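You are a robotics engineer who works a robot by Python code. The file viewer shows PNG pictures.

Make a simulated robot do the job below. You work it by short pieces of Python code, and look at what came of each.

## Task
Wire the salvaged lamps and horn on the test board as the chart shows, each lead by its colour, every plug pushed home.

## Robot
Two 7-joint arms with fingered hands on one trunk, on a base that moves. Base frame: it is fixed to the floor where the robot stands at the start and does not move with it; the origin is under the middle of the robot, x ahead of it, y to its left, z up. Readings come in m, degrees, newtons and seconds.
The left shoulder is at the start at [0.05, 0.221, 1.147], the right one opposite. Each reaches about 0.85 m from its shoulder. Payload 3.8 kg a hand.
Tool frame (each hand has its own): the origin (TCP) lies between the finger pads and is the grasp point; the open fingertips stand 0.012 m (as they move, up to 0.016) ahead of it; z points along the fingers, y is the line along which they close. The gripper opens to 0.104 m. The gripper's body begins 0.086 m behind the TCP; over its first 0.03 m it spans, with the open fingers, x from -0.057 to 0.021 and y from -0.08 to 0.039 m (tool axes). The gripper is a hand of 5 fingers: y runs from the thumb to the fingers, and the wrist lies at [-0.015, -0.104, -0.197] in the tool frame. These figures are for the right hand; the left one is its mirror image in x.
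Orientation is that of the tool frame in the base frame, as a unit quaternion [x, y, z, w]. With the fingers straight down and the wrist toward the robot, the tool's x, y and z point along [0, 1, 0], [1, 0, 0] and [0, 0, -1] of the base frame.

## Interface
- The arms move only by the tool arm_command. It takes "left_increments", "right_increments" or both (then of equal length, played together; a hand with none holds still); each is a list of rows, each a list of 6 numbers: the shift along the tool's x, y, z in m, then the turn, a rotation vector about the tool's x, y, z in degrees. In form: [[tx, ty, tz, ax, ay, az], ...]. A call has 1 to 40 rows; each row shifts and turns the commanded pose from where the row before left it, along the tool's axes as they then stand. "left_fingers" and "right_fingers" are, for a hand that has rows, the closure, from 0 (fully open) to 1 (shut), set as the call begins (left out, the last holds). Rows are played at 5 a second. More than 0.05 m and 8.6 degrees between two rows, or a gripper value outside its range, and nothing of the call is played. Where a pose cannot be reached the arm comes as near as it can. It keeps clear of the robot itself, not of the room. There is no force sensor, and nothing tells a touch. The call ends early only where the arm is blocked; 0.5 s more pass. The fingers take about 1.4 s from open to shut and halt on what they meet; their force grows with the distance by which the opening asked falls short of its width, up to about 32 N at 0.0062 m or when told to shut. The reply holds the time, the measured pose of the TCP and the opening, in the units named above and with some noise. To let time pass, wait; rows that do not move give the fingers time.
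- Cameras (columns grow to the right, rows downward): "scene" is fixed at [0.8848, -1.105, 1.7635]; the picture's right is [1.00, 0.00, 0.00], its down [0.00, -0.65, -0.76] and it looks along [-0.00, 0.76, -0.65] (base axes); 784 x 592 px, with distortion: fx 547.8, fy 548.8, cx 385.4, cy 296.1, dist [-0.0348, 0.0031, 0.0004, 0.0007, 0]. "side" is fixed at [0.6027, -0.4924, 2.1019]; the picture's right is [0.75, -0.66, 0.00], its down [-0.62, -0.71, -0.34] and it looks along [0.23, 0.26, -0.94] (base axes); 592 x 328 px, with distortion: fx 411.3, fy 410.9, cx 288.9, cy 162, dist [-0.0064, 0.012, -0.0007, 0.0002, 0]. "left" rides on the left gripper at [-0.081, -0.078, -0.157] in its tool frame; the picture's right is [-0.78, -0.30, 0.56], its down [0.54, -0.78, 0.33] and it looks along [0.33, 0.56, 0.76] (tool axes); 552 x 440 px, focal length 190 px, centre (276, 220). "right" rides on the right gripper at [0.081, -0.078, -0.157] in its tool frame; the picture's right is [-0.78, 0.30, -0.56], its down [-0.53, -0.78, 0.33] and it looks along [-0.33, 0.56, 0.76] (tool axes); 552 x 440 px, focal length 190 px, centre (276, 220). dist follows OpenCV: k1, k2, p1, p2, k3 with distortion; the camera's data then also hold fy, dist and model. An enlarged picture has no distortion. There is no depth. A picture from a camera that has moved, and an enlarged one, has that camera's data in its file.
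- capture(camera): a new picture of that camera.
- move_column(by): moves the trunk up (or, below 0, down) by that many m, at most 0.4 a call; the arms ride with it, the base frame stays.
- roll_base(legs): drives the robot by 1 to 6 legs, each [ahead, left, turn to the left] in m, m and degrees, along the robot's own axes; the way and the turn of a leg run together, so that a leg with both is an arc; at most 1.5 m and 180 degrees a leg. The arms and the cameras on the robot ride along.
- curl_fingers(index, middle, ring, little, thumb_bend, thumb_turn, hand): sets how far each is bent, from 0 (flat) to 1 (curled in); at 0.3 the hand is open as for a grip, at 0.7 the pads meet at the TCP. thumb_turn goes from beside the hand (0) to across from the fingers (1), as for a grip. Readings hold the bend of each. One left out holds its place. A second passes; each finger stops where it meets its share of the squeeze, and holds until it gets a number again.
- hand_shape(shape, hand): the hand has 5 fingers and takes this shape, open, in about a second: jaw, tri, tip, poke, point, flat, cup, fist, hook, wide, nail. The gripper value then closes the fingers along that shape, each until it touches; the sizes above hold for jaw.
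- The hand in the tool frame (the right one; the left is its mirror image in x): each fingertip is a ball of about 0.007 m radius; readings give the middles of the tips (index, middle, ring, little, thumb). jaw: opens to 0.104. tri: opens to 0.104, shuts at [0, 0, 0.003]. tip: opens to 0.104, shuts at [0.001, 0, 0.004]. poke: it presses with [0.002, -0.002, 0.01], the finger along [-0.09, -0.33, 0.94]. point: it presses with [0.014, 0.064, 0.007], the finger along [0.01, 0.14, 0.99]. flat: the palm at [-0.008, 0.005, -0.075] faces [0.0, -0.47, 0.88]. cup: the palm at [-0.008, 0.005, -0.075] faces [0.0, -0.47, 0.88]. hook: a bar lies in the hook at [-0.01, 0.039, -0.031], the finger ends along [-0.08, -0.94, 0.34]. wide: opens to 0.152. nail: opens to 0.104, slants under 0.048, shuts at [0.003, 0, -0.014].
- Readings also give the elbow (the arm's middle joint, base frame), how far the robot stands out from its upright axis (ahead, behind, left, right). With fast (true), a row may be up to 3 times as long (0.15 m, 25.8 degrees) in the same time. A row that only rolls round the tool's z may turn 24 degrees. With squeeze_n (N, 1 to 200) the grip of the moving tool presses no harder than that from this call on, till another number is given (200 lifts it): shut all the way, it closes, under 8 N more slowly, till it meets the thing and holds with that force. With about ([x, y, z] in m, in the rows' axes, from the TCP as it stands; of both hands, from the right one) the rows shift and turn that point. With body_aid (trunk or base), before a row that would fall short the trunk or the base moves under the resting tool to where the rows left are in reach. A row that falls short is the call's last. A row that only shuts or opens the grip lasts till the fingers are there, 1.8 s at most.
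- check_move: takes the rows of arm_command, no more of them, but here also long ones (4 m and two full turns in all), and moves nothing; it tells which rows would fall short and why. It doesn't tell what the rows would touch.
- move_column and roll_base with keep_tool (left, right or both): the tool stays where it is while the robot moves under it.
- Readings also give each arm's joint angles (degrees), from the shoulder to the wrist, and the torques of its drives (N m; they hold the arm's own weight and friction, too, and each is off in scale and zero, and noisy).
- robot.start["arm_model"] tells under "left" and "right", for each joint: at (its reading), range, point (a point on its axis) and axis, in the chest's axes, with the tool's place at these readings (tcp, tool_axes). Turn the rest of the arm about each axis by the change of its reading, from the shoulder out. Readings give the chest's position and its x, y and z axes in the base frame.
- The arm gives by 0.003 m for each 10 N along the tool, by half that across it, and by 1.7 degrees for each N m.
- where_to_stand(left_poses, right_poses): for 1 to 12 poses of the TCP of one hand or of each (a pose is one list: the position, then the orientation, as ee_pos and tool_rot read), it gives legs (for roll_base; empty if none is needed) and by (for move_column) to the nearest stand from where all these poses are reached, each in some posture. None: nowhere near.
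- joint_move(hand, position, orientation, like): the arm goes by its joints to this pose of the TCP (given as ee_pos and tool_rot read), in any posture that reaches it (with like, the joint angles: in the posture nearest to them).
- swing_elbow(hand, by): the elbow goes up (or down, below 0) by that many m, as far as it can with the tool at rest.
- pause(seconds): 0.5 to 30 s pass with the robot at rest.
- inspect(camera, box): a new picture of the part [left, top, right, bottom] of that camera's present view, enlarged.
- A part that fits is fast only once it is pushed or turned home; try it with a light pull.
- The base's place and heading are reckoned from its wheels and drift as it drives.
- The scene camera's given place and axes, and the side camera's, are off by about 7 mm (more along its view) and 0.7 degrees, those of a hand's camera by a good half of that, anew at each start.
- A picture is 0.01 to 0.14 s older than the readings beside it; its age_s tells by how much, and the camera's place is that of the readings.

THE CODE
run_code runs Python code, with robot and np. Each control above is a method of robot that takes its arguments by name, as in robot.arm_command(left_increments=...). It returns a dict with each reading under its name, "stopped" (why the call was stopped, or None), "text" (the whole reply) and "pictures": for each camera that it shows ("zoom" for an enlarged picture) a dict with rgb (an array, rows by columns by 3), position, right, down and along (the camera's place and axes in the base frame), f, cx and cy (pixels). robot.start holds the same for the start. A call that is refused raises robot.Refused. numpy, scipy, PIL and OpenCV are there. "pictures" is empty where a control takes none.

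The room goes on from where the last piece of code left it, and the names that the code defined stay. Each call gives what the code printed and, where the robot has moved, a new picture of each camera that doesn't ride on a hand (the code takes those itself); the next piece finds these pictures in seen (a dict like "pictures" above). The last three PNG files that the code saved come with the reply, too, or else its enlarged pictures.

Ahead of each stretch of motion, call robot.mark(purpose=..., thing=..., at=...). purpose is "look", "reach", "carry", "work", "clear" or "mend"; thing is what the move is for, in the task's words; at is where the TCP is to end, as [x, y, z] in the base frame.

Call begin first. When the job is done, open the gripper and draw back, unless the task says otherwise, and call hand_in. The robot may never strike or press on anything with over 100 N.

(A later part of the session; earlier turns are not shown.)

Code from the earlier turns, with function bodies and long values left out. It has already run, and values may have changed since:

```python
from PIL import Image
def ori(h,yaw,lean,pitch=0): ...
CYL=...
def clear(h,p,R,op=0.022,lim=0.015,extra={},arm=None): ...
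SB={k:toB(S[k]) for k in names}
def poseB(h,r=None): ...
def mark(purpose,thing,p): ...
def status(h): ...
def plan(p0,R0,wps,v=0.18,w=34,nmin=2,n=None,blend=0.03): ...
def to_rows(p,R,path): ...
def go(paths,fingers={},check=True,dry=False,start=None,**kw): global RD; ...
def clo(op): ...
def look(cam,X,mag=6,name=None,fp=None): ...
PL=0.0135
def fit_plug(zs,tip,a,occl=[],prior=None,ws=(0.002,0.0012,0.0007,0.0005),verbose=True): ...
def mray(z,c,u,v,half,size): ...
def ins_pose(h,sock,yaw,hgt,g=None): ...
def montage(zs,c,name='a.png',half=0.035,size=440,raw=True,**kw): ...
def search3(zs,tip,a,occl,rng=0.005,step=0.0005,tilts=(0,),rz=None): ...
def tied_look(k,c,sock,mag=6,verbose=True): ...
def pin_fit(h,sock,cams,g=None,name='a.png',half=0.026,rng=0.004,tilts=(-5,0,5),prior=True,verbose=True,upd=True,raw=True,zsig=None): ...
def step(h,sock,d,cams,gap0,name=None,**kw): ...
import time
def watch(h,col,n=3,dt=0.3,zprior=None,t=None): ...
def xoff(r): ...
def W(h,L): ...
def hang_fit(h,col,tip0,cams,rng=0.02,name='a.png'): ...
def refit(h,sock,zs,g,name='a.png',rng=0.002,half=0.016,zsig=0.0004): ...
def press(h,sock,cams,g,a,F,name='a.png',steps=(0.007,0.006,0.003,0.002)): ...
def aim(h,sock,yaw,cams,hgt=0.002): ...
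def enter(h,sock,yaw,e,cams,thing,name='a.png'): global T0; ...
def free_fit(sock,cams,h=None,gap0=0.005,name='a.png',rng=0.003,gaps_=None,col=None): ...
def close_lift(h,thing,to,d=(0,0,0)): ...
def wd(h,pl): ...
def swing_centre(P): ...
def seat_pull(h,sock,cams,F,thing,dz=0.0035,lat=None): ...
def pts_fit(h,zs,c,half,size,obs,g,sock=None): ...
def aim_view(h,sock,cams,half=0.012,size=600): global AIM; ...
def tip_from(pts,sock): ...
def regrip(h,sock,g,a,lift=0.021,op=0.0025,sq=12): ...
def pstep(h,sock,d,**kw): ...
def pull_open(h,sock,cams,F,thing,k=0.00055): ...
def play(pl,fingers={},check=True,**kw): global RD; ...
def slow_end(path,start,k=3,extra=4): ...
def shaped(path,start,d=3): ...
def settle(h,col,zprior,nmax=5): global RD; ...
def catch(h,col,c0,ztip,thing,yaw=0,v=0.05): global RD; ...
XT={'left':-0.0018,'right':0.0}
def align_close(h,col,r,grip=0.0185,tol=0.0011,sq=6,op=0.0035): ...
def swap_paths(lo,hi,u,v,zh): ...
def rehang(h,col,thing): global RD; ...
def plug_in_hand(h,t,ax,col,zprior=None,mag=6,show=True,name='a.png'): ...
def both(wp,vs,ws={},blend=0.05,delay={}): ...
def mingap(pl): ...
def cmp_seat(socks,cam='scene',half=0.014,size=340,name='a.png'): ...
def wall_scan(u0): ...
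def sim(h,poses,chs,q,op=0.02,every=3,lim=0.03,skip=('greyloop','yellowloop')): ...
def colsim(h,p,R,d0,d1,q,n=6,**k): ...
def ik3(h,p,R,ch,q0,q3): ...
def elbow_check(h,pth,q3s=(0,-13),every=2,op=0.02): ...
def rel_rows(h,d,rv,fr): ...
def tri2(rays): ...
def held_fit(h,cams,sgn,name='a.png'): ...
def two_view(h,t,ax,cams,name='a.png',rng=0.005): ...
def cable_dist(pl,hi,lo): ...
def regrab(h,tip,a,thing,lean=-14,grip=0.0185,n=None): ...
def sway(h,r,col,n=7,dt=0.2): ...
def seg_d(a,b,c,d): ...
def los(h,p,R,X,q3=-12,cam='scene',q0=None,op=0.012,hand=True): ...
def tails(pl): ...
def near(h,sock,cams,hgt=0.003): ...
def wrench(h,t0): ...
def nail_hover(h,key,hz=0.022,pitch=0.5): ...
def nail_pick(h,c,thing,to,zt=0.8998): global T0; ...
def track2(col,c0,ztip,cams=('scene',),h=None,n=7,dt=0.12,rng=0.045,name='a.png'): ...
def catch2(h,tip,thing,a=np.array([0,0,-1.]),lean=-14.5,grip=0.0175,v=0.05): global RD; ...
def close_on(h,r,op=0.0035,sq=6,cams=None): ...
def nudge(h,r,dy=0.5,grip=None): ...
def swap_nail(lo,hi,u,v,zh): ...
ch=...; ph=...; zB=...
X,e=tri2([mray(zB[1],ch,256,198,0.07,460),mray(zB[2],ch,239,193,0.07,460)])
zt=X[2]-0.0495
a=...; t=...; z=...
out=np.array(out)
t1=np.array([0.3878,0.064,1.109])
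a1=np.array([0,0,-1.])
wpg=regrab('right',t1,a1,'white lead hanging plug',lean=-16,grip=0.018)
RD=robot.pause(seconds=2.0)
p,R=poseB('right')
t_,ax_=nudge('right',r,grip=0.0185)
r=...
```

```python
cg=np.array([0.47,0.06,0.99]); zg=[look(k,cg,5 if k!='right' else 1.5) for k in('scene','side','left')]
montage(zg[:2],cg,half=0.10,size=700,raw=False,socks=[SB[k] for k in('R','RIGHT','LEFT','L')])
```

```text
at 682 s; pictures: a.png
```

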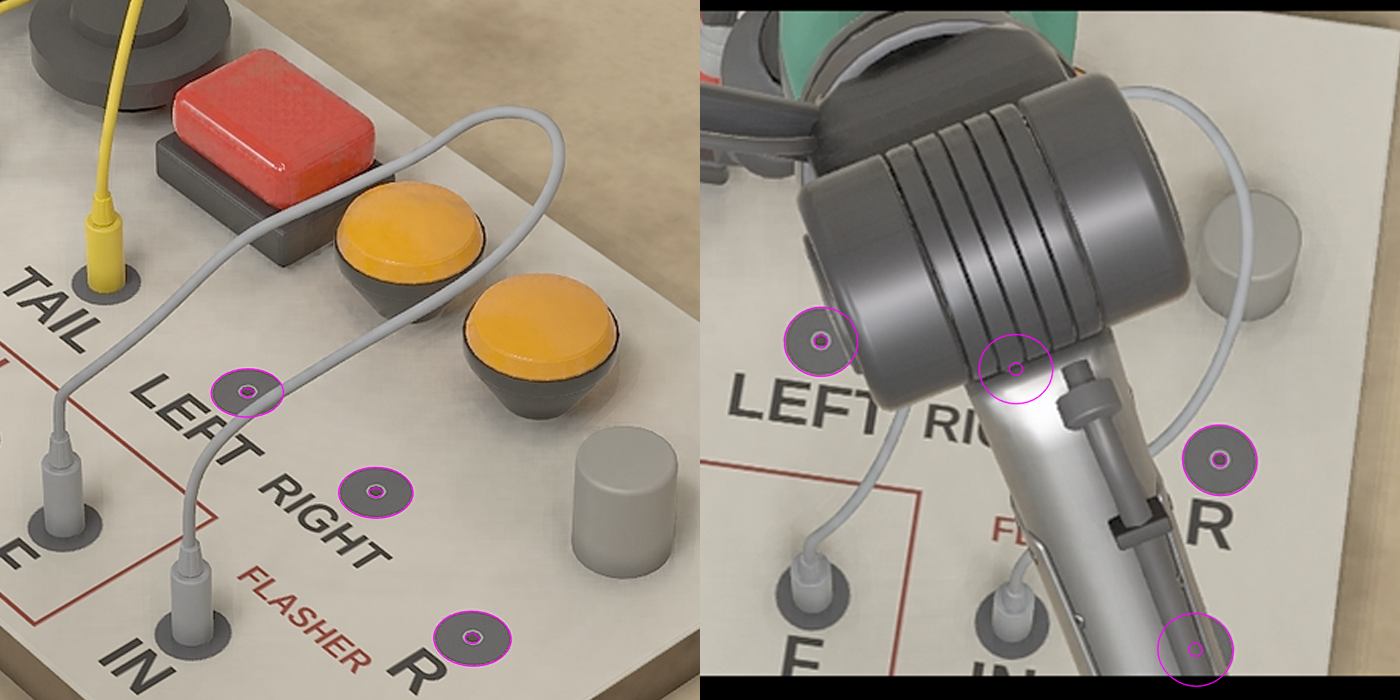

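```python
def loop3(zs,c,half,size,poly,pts,lo=0,hi=None):
    poly=np.array(poly,float)[lo:hi]; s=np.r_[0,np.cumsum(np.linalg.norm(np.diff(poly,axis=0),axis=1))]; ss=np.arange(0,s[-1],2.)
    rays=[mray(zs[0],c,np.interp(x,s,poly[:,0]),np.interp(x,s,poly[:,1]),half,size) for x in ss]; out=[]
    for pt in pts:
        r2=mray(zs[1],c,*pt,half,size); best=min((tri2([r1,r2]) for r1 in rays),key=lambda t:t[1][0]); out.append(best[0]); print(pt,best[0].round(3),best[1][0])
    return np.array(out)
polyG=[(190,545),(195,480),(225,425),(290,385),(370,335),(450,290),(510,250),(550,195),(558,150),(535,117),(500,113),(450,135),(380,175),(300,210),(240,245),(150,325),(65,395),(60,440)]
GI=loop3(zg,cg,0.10,700,polyG,[(455,447),(500,405),(530,340),(547,250),(530,160),(480,105)],0,10); GF=loop3(zg,cg,0.10,700,polyG,[(203,412),(180,470),(140,515)],11,None)
for yaw in(0,15,30,45):
    pp,RR=ins_pose('right','R',yaw,-PL); print('R',yaw,[c for c in clear('right',pp,RR,0.012,lim=0.02) if c[2] not in('board','greyloop')],[los('right',*ins_pose('right','R',yaw,0.003),SB['R']+[0,0,0.006],q3) for q3 in(-15,-35)])
for yaw in(-20,-35,-50,-65):
    pp,RR=ins_pose('left','RIGHT',yaw,-PL); print('RIGHT',yaw,wd('left',[(pp,RR)])[1],[c for c in clear('left',pp,RR,0.012,lim=0.02,extra={'plugR':(SB['R'][0],SB['R'][1],0.006,0.951)}) if c[2] not in('board','greyloop')],[los('left',*ins_pose('left','RIGHT',yaw,0.003),SB['RIGHT']+[0,0,0.006],q3,q0=[60,0,-30,50,20,-60,20]) for q3 in(-35,)])
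```

```text
(455, 447) [0.503 0.022 1.029] 0.0
(500, 405) [0.513 0.032 1.041] 0.0
(530, 340) [0.519 0.049 1.048] 0.0
(547, 250) [0.52  0.074 1.052] 0.1
(530, 160) [0.512 0.097 1.059] 0.0
(480, 105) [0.497 0.114 1.051] 0.4
(203, 412) [0.432 0.031 1.003] 0.1
(180, 470) [0.428 0.016 0.993] 0.1
(140, 515) [0.417 0.006 0.977] 0.1
R 0 [(14, 'mid', 'flash'), (18, 'idx', 'flash')] [(10, 4), (10, 4)]
R 15 [(7, 'mid', 'flash'), (18, 'idx', 'flash'), (19, 'ring', 'flash')] [(7, 4), (7, 4)]
R 30 [(5, 'mid', 'flash'), (9, 'ring', 'flash'), (19, 'idx', 'flash')] [(1, 0), (-2, 0)]
R 45 [(5, 'ring', 'flash'), (6, 'mid', 'flash'), (15, 'lit', 'flash')] [(-5, 0), (-8, 0)]
RIGHT -20 [0.588] [(6, 'mid', 'indR'), (13, 'ring', 'indR'), (15, 'lit', 'indL'), (16, 'ring', 'indL'), (18, 'idx', 'indR')] [(16, 4)]
RIGHT -35 [0.598] [(5, 'mid', 'indR'), (6, 'ring', 'indR'), (14, 'lit', 'indL'), (18, 'lit', 'indR')] [(18, 4)]
RIGHT -50 [0.617] [(5, 'ring', 'indR'), (7, 'mid', 'indR'), (12, 'lit', 'indR'), (17, 'lit', 'indL')] [(17, 4)]
RIGHT -65 [0.643] [(5, 'ring', 'indR'), (12, 'lit', 'indR'), (13, 'mid', 'indR')] [(14, 4)]
at 682 s; pictures: none, as the robot has not moved
```

```python
CYL.pop('greyloop',None)
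tgt=ins_pose('right','R',-5,0.012)
wp={'right':[(np.array([0.48,0.064,1.15]),ori('right',-2,-6)),(np.array([0.565,0.058,1.10]),ori('right',-5,6)),(tgt[0]+[0.032,-0.002,0.04],tgt[1]),(tgt[0]+[0.004,0,0.008],tgt[1]),tgt],
    'left':W('left',[((0.365,0.10,1.40),(-56,38,10)),((0.345,0.07,1.255),(-28,2,0)),((0.335,0.05,1.135),(-10,-25,0))])}
pR=slow_end(plan(*poseB('right'),wp['right'],v=0.11,w=30,blend=0.04),poseB('right'),k=3,extra=3); pR=[poseB('right')]*4+pR; pL=plan(*poseB('left'),wp['left'],v=0.13,w=34,blend=0.05)
n=max(len(pL),len(pR)); pl={'left':pL+[pL[-1]]*(n-len(pL)),'right':pR+[pR[-1]]*(n-len(pR))}; print(n); m=mingap(pl); tails(pl)
print([clear('right',*x,0.012,lim=0.012) for x in pl['right'][-8::2]])
print(robot.check_move(**{h+'_increments':to_rows(*poseB(h),pl[h]) for h in pl})['text'][:60])
```

```text
25
min gap 0.071 dist [0.41, 0.37, 0.32, 0.27, 0.24, 0.24, 0.26, 0.27, 0.26, 0.26, 0.26, 0.26, 0.26]
tail to tail [0.39, 0.378, 0.358, 0.334, 0.309, 0.285, 0.263, 0.245, 0.233, 0.229, 0.232, 0.239, 0.249, 0.257, 0.26, 0.26, 0.261, 0.261, 0.259, 0.256, 0.257, 0.257, 0.258, 0.258, 0.258]
[[], [], [], []]
every row is in reach
left fingertips at the last pose, as n
at 684 s; pictures: scene, side
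```

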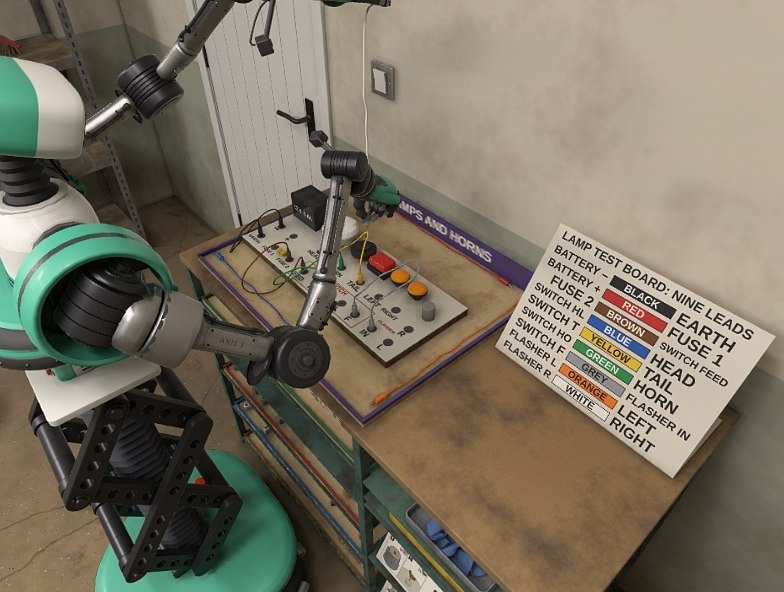

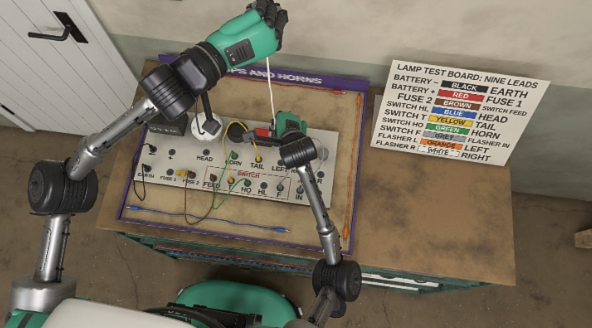

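```python
mark('carry','white lead plug to R',tgt[0]); print(play(pl)); status('left'); status('right'); print(RD['left_fingertips'],RD['right_fingertips'])
cams=['right','left','scene']
tip,a,zs=pin_fit('right','R',cams,rng=0.005,tilts=(-12,-8,-4,0,4,8,12))
```

```text
True
left p [0.331  0.0479 1.1374] q [63.0, 16.0, -48.7, 93.8, 46.0, -79.3, 54.8] elb [-0.016 -0.207  1.157] op 0.0024 tips [-0.0088, 0.0091, 0.005] [0.0005, -0.0127, 0.0029] stop None
right p [0.5263 0.0578 0.9626] q [20.1, 35.3, -11.6, 100.4, 36.8, -68.3, 25.7] elb [ 0.65  -0.368  1.056] op 0.0051 tips [0.0091, 0.0086, 0.0036] [0.0004, -0.0112, 0.0017] stop None
[[-0.0088, 0.0091, 0.005], [0.0083, 0.0062, 0.0043], [0.0254, -0.0067, -0.057], [0.0373, -0.0078, -0.0629], [0.0005, -0.0127, 0.0029]] [[0.0091, 0.0086, 0.0036], [-0.0094, 0.0072, 0.0046], [-0.0252, -0.0033, -0.0649], [-0.0372, -0.0056, -0.0707], [0.0004, -0.0112, 0.0017]]
right [-1.6  1. ] 43; left [-0.4  0.2] 77; fit n [14, 17, 21] inl 0.93
right tip [-5.3 -0.7 36.3] axis [-0.229 -0.05   0.972] tilt 13.6 at tips xy [2.4 1. ] grip from front 20.2 | board tip [0.5227 0.0587 0.9261] axis [-0.015 -0.012 -1.   ]
  pin - socket (mm) [-1.58 -1.11 11.43] lean (u,v) [0.9 0.7]
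at 690 s; pictures: scene, side, a.png
```

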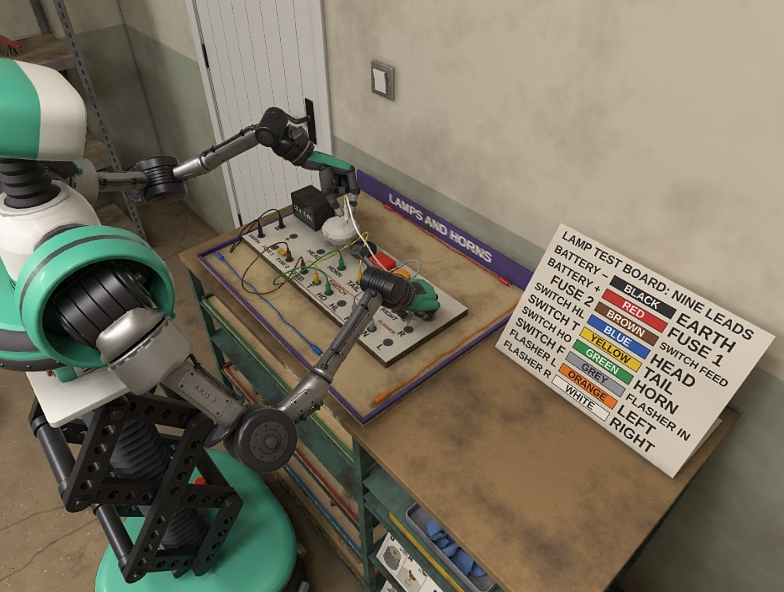

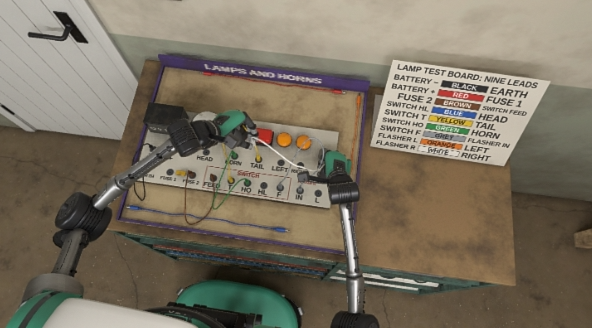

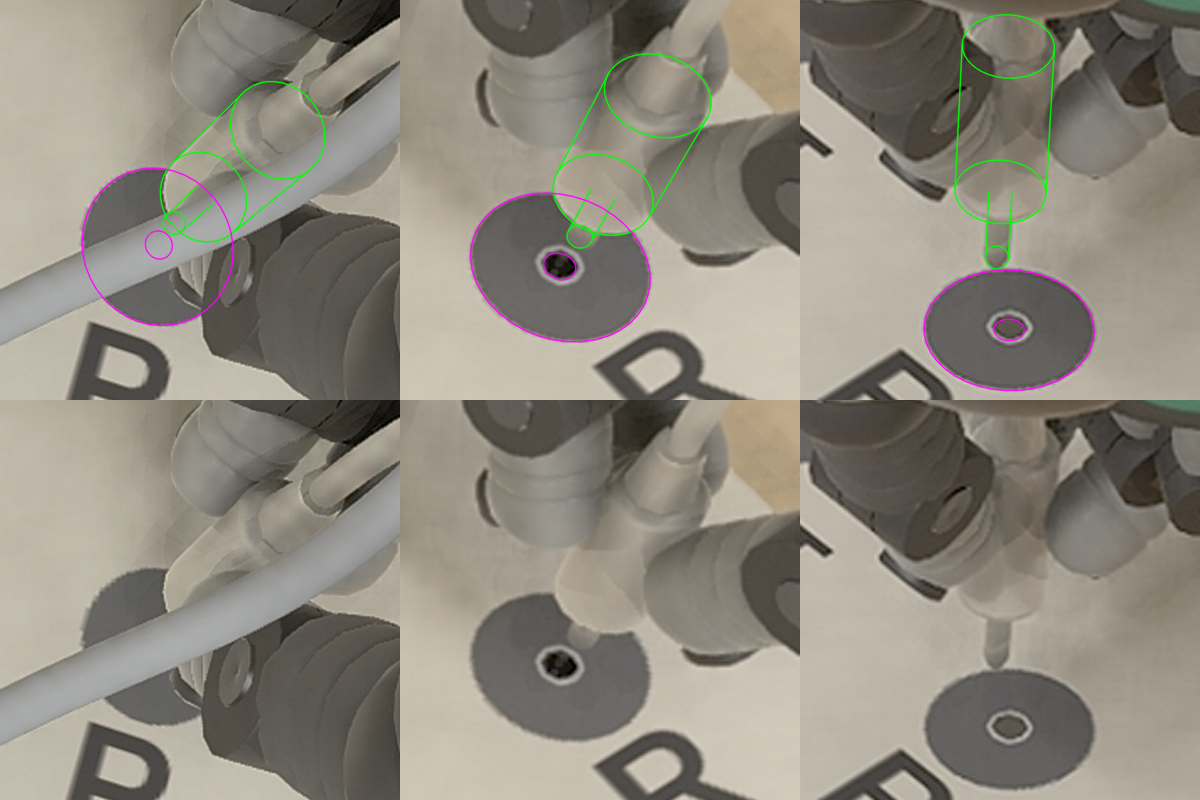

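```python
e=near('right','R',['left','scene'])
```

```text
left [-0.5  0.2] 71; fit n [17, 14] inl 0.95
  pin - socket (mm) [ 0.33 -0.22  2.38] lean (u,v) [0.9 0.8] in tool [-6.3 -0.2 35.6]
at 691 s; pictures: scene, side, a.png
```

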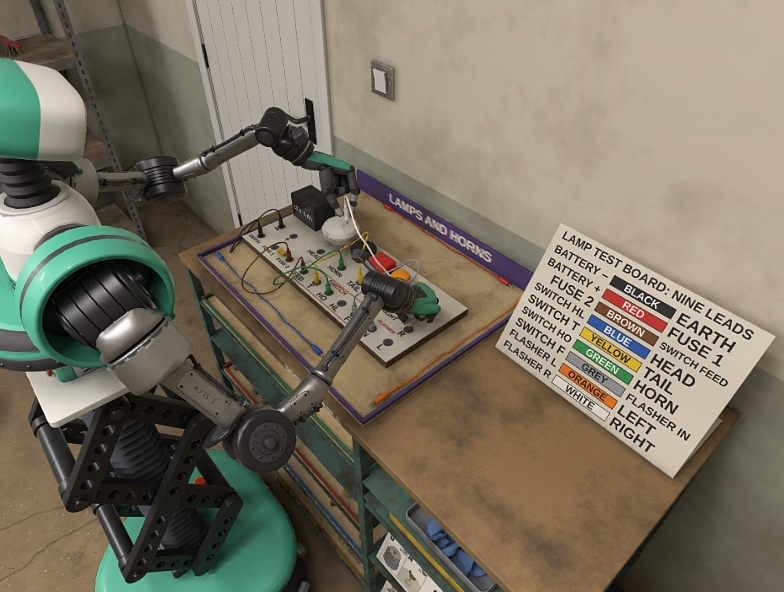

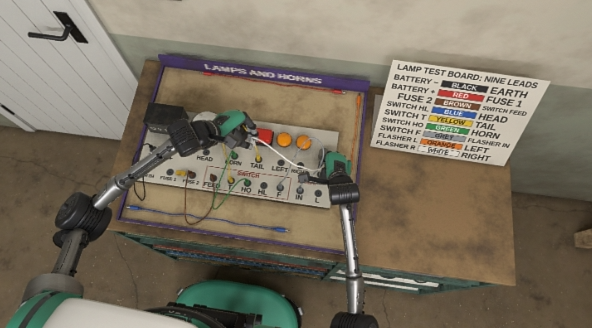

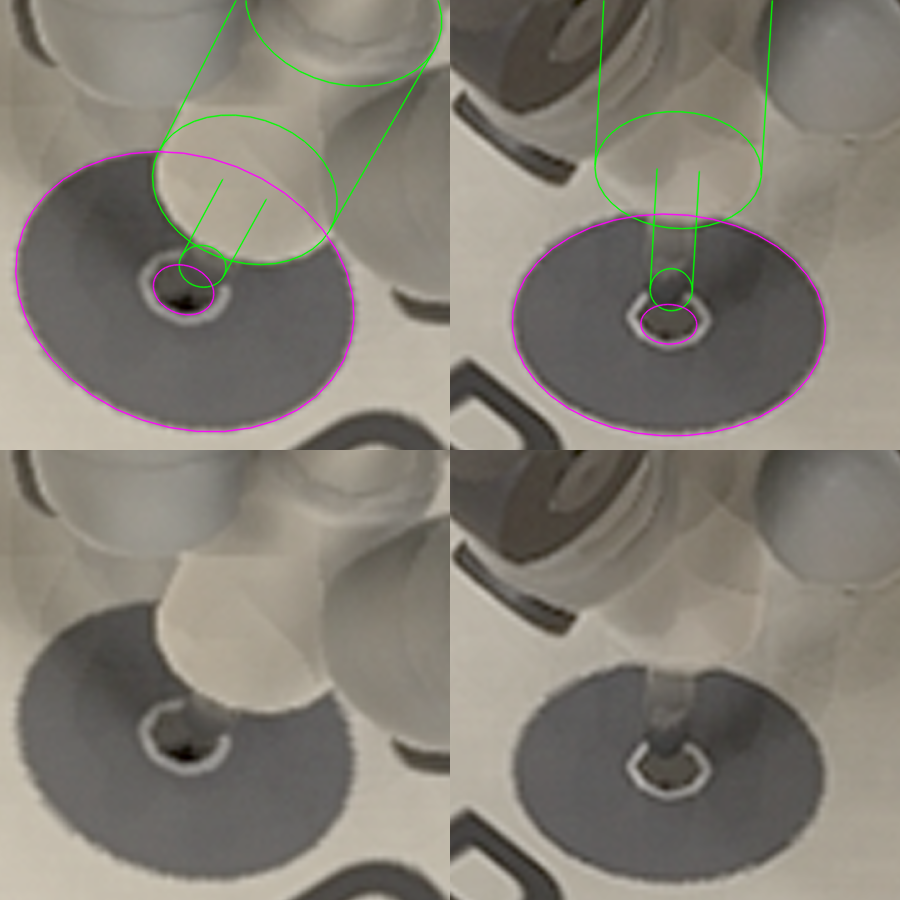

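```python
e=np.array([0.0003,-0.0004,0.0026]); cams=['right','left','scene']
g,a,F=enter('right','R',-5,e,cams,'white lead plug into R',name='b.png'); print(RD['right_fingertips'])
if g<0.0112 and F[2]<6:
    g,a,F=step('right','R',[0.0001,-0.0003,-0.0075],cams,0.005,name='a.png',fingers=1,squeeze_n=10); print(RD['right_fingertips'])
```

```text
F [0.  0.6 2.2] [[-6.9, 10.1, 29.7], [10.7, 7.4, 24.2], [0.2, -10.4, 28.7]]
right shift [0.  0.6] 37; left shift [-0.4  0.2] 55; fit n [11, 17, 15] inl 0.96
R gap 9.6 mm (search 9.5) lean (u,v) deg [1.3 2.7]
[[0.0091, 0.0086, 0.0036], [-0.0094, 0.0072, 0.0046], [-0.0252, -0.0033, -0.0649], [-0.0372, -0.0056, -0.0707], [0.0004, -0.0112, 0.0017]]
moved [ 1.1 -0.4 -4.3] F [ 0.9 -1.4  6.8] [[-6.6, 9.9, 26.1], [12.1, 6.4, 22.1], [2.0, -9.9, 24.4]]
left shift [-0.3  0.5] 52; fit n [11, 10, 17] inl 0.98
R gap 8.1 mm (search 8.0) lean (u,v) deg [ 5.6 -1.9]
[[0.0101, 0.0087, 0.0031], [-0.0092, 0.0067, 0.0024], [-0.0252, -0.0033, -0.0649], [-0.0372, -0.0056, -0.0707], [-0.0001, -0.0103, 0.0015]]
at 693 s; pictures: scene, side, b.png, a.png
```

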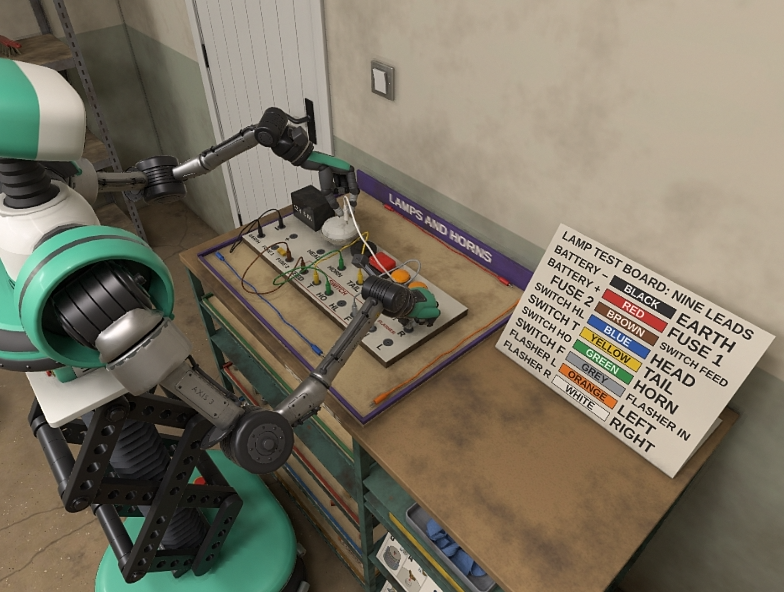

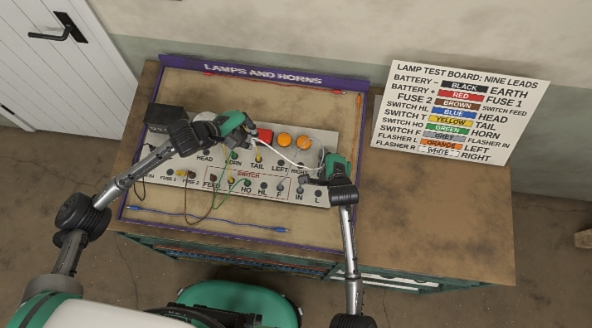

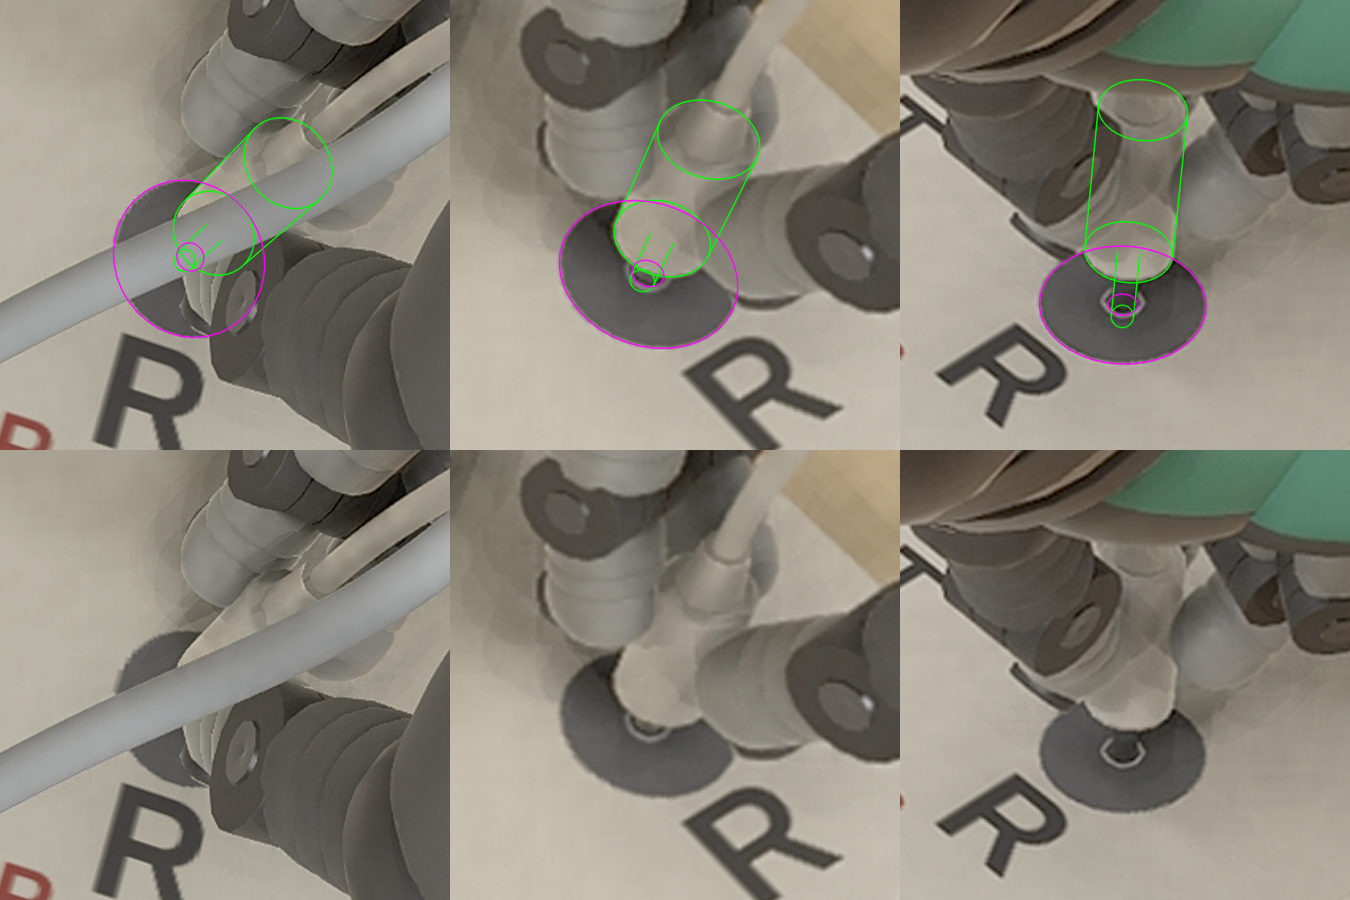

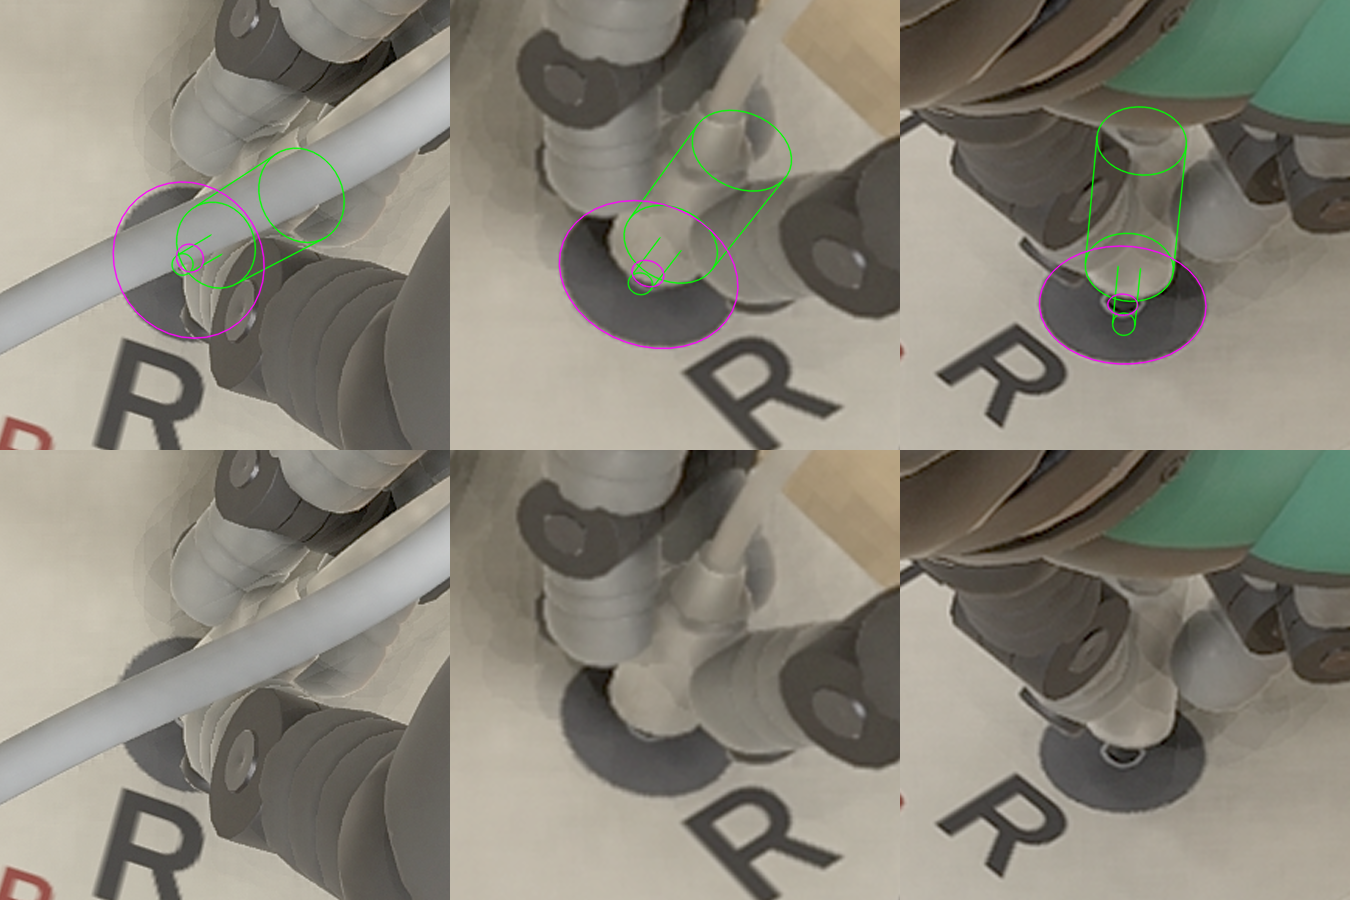

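```python
F=pstep('right','R',[-0.0008,-0.0017,-0.0072])
def seat(sock,cams,half=0.02,size=450,name='a.png'):
    X=SB[sock]; zs=[tied_look(k,X+[0,0,0.012],sock,6 if k in('scene','side') else 5,False) for k in cams]
    montage(zs,X+[0,0,0.01],name=name,half=half,size=min(size,1400//len(zs)),plugs=[(X-[0,0,PL],np.array([0,0,-1.]))],socks=[X])
seat('R',['left','scene'])
```

```text
cmd [-0.8 -1.7 -7.2] moved [-0.1 -0.7 -5.9] F [0.8 0.5 8.1] [[-6.7, 9.2, 20.2], [12.0, 5.7, 16.2], [1.9, -10.6, 18.5]] [ 0.0087  0.0067 -0.0103]
at 694 s; pictures: scene, side, a.png
```

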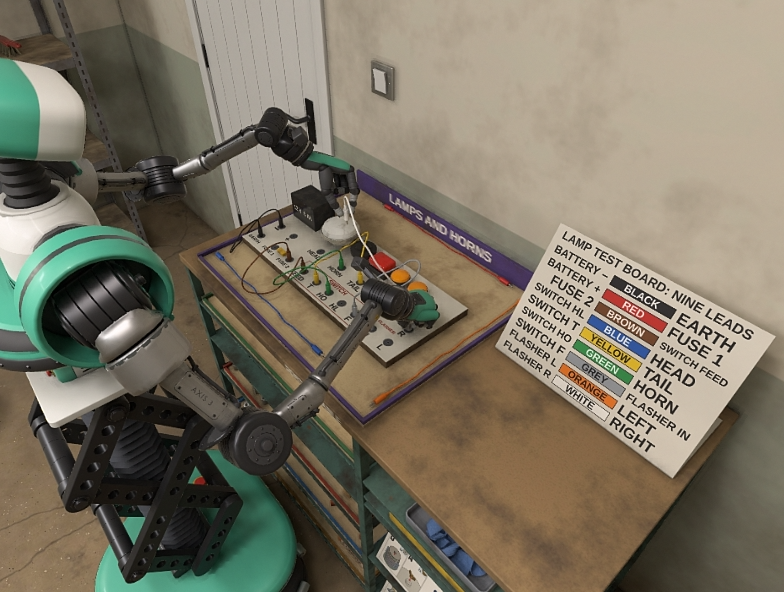

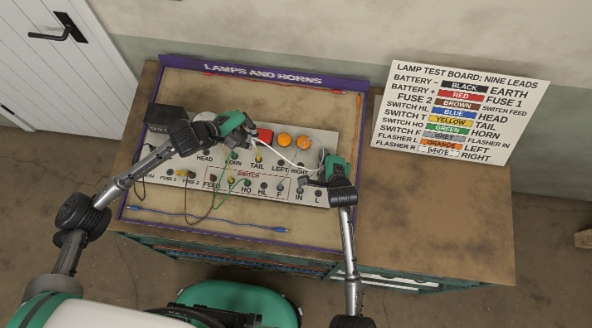

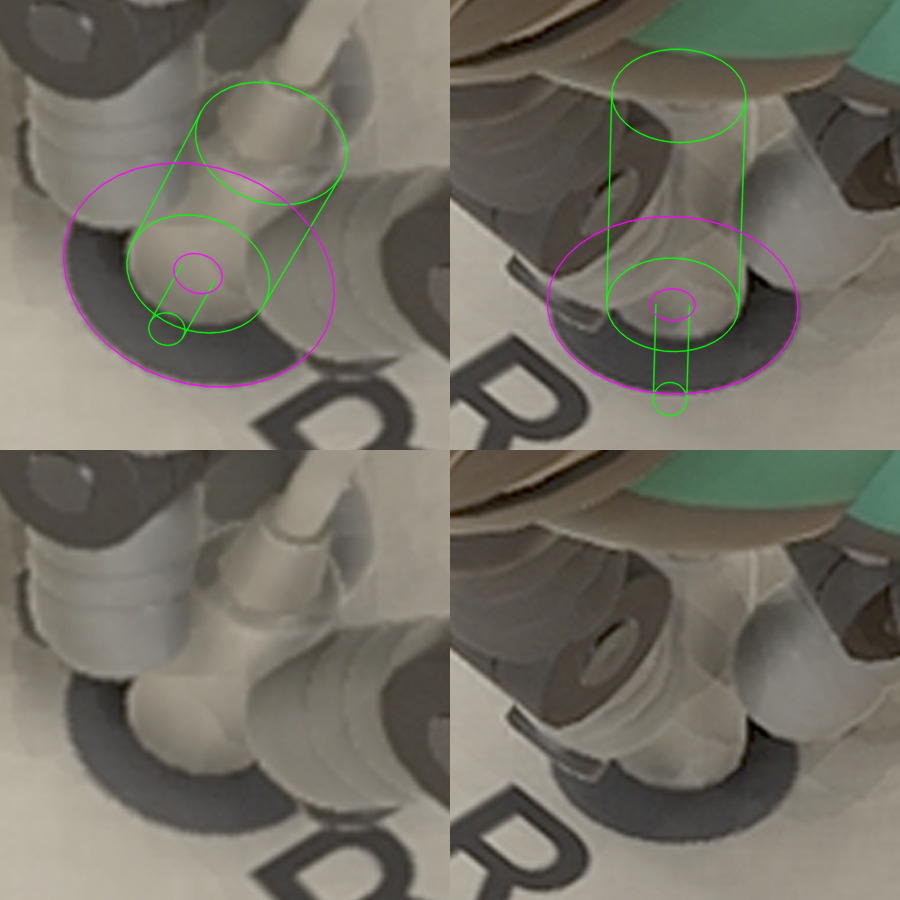

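```python
mark('work','white plug into R',poseB('right')[0]-[0,0,0.003])
F=pstep('right','R',[-0.0003,-0.0005,-0.0035])
seat('R',['left','scene'],name='a.png')
cmp_seat(['R','HO','F'],name='b.png')
```

```text
cmd [-0.3 -0.5 -3.5] moved [-0.2 -0.9 -1.1] F [ 2.   1.2 12.7] [[-6.3, 7.5, 17.6], [11.8, 4.8, 15.1], [1.7, -11.5, 17.3]] [ 0.0079  0.0067 -0.0103]
at 695 s; pictures: scene, side, a.png, b.png
```

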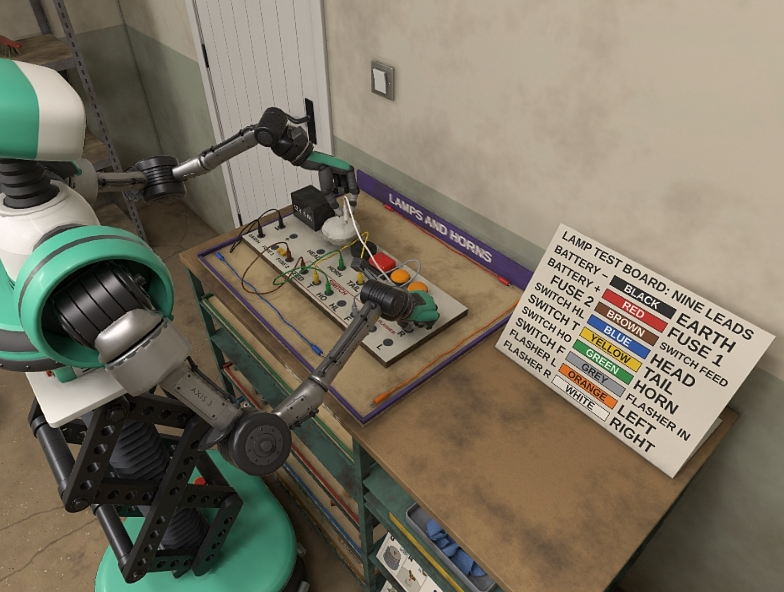

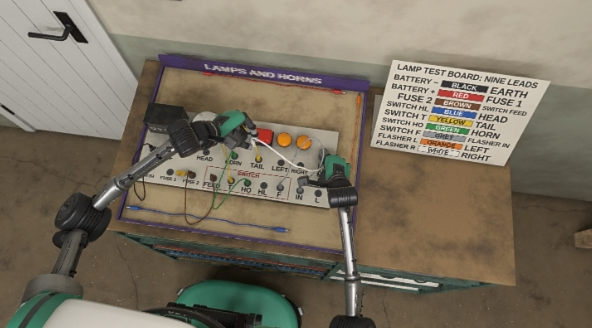

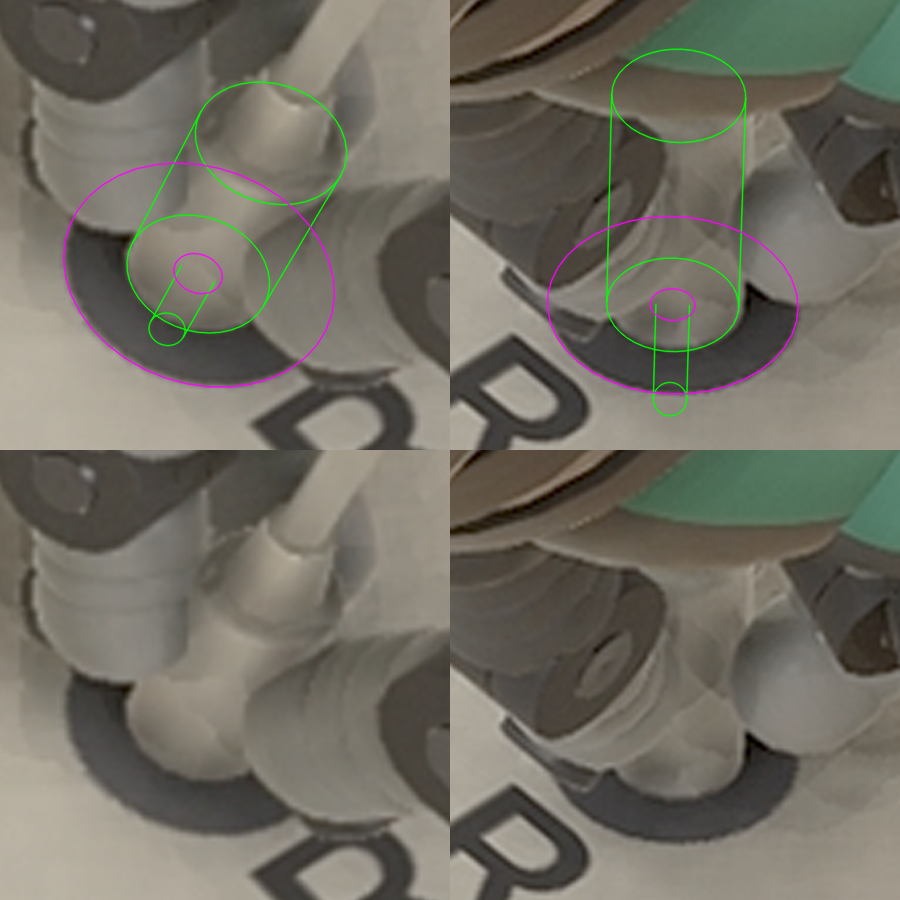

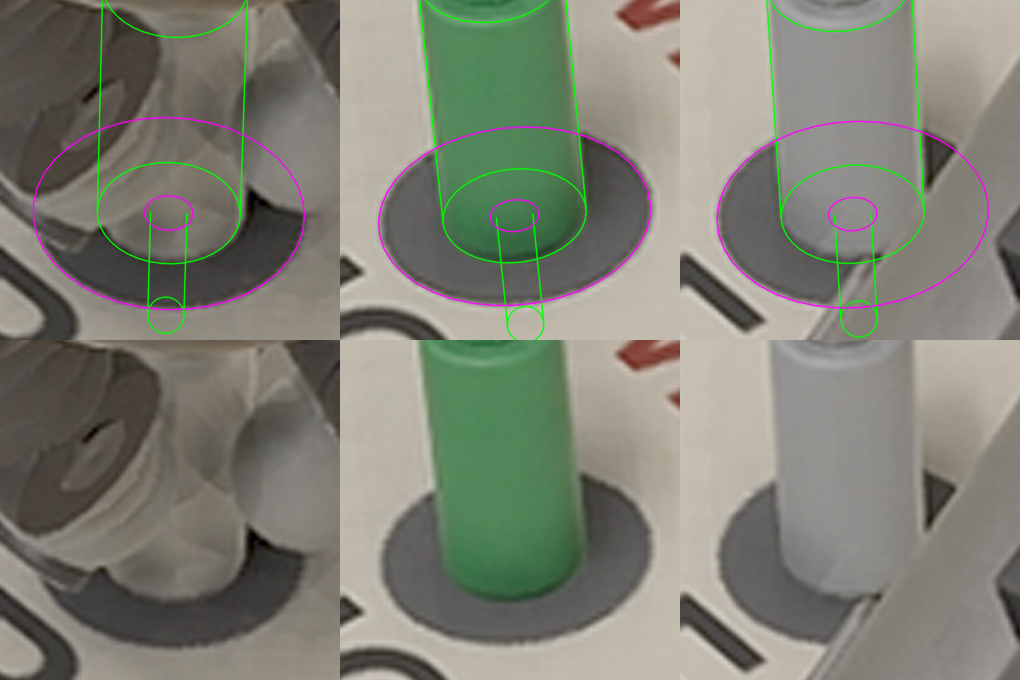

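```python
g,a=pull_open('right','R',['right','left','scene'],F,'white plug in R',k=0.0005)
seat('R',['right','left','scene'],name='b.png')
```

```text
pull [ 2.1 -1.3  2.2] [[-7.1, 7.0, 18.2], [9.6, 5.2, 14.1], [0.2, -13.0, 16.5]]
pull [ 1.   3.4 -3.2] [[-7.5, 6.4, 18.8], [9.4, 4.8, 14.4], [0.2, -13.4, 16.8]]
0.0272
left shift [-1.1 -0.7] 69; fit n [2, 31, 23] inl 1.00
R gap -0.2 mm (search 0.0) lean (u,v) deg [-0.8  0.2]
at 698 s; pictures: scene, side, a.png, b.png
```

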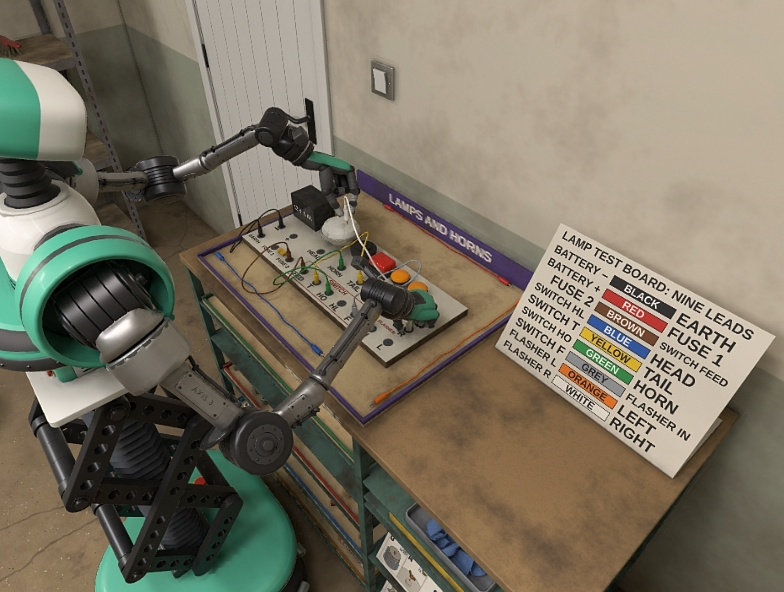

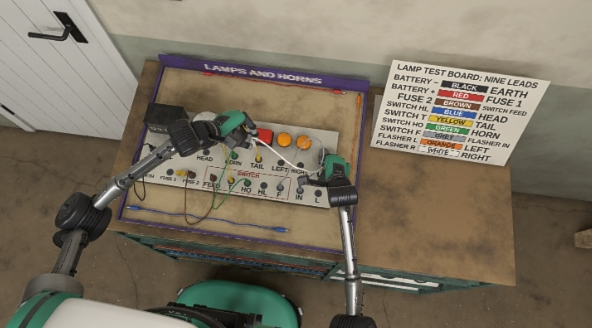

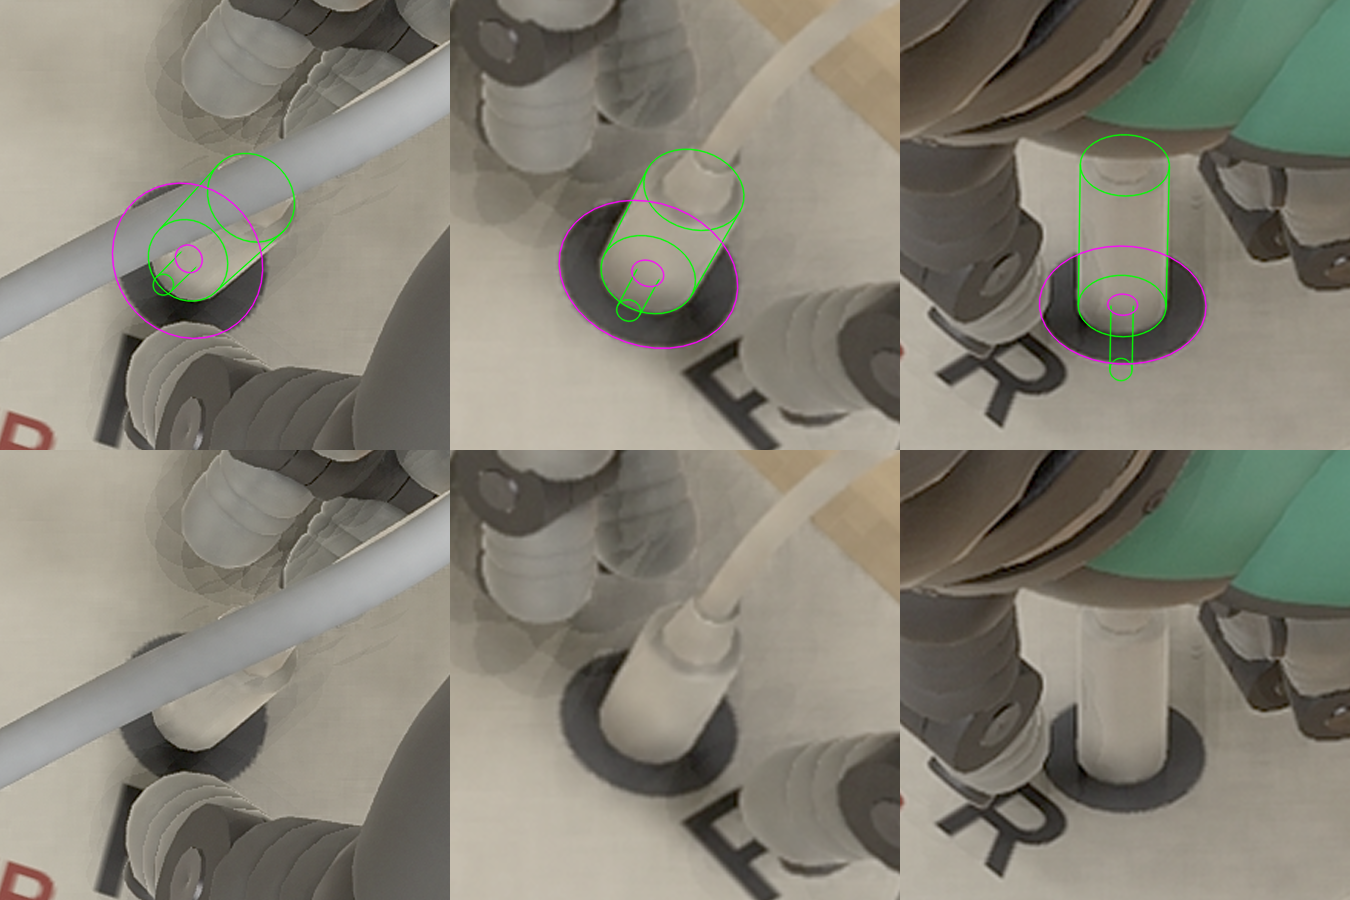

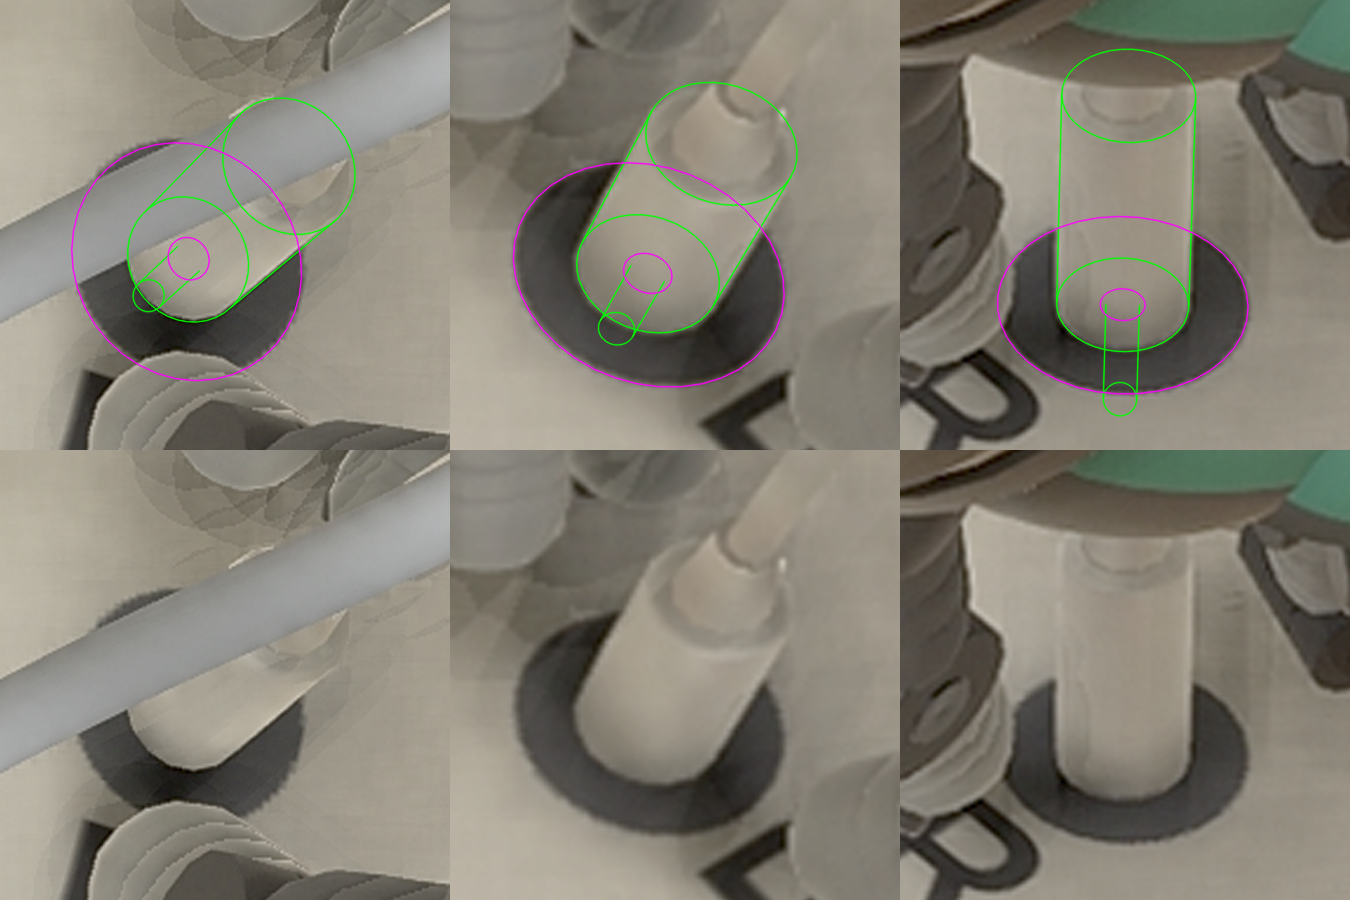

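```python
CYL['plugR']=(SB['R'][0],SB['R'][1],0.006,0.951)
c=np.array([0.45,0.06,1.02])
zs=[look('scene',c,3),look('side',c,3),look('left',c,1.2)]
montage(zs[:2],c,name='a.png',half=0.17,size=700,raw=False)
a=robot.capture(camera='left')['pictures']['left']['rgb']; b=robot.capture(camera='right')['pictures']['right']['rgb']
Image.fromarray(np.hstack([a,b])).resize((1656,660)).save('b.png')
status('left'); status('right')
```

```text
left p [0.332  0.049  1.1366] q [62.9, 16.0, -48.7, 93.8, 46.0, -79.3, 54.9] elb [-0.016 -0.207  1.157] op 0.0024 tips [-0.0088, 0.0091, 0.005] [0.0005, -0.0127, 0.0029] stop None
right p [0.5259 0.0581 0.9372] q [18.3, 34.6, -12.1, 98.3, 35.9, -64.8, 24.7] elb [ 0.643 -0.374  1.05 ] op 0.0272 tips [0.0093, 0.0209, 0.0035] [0.0, -0.0223, 0.0035] stop None
at 698 s; pictures: a.png, b.png
```

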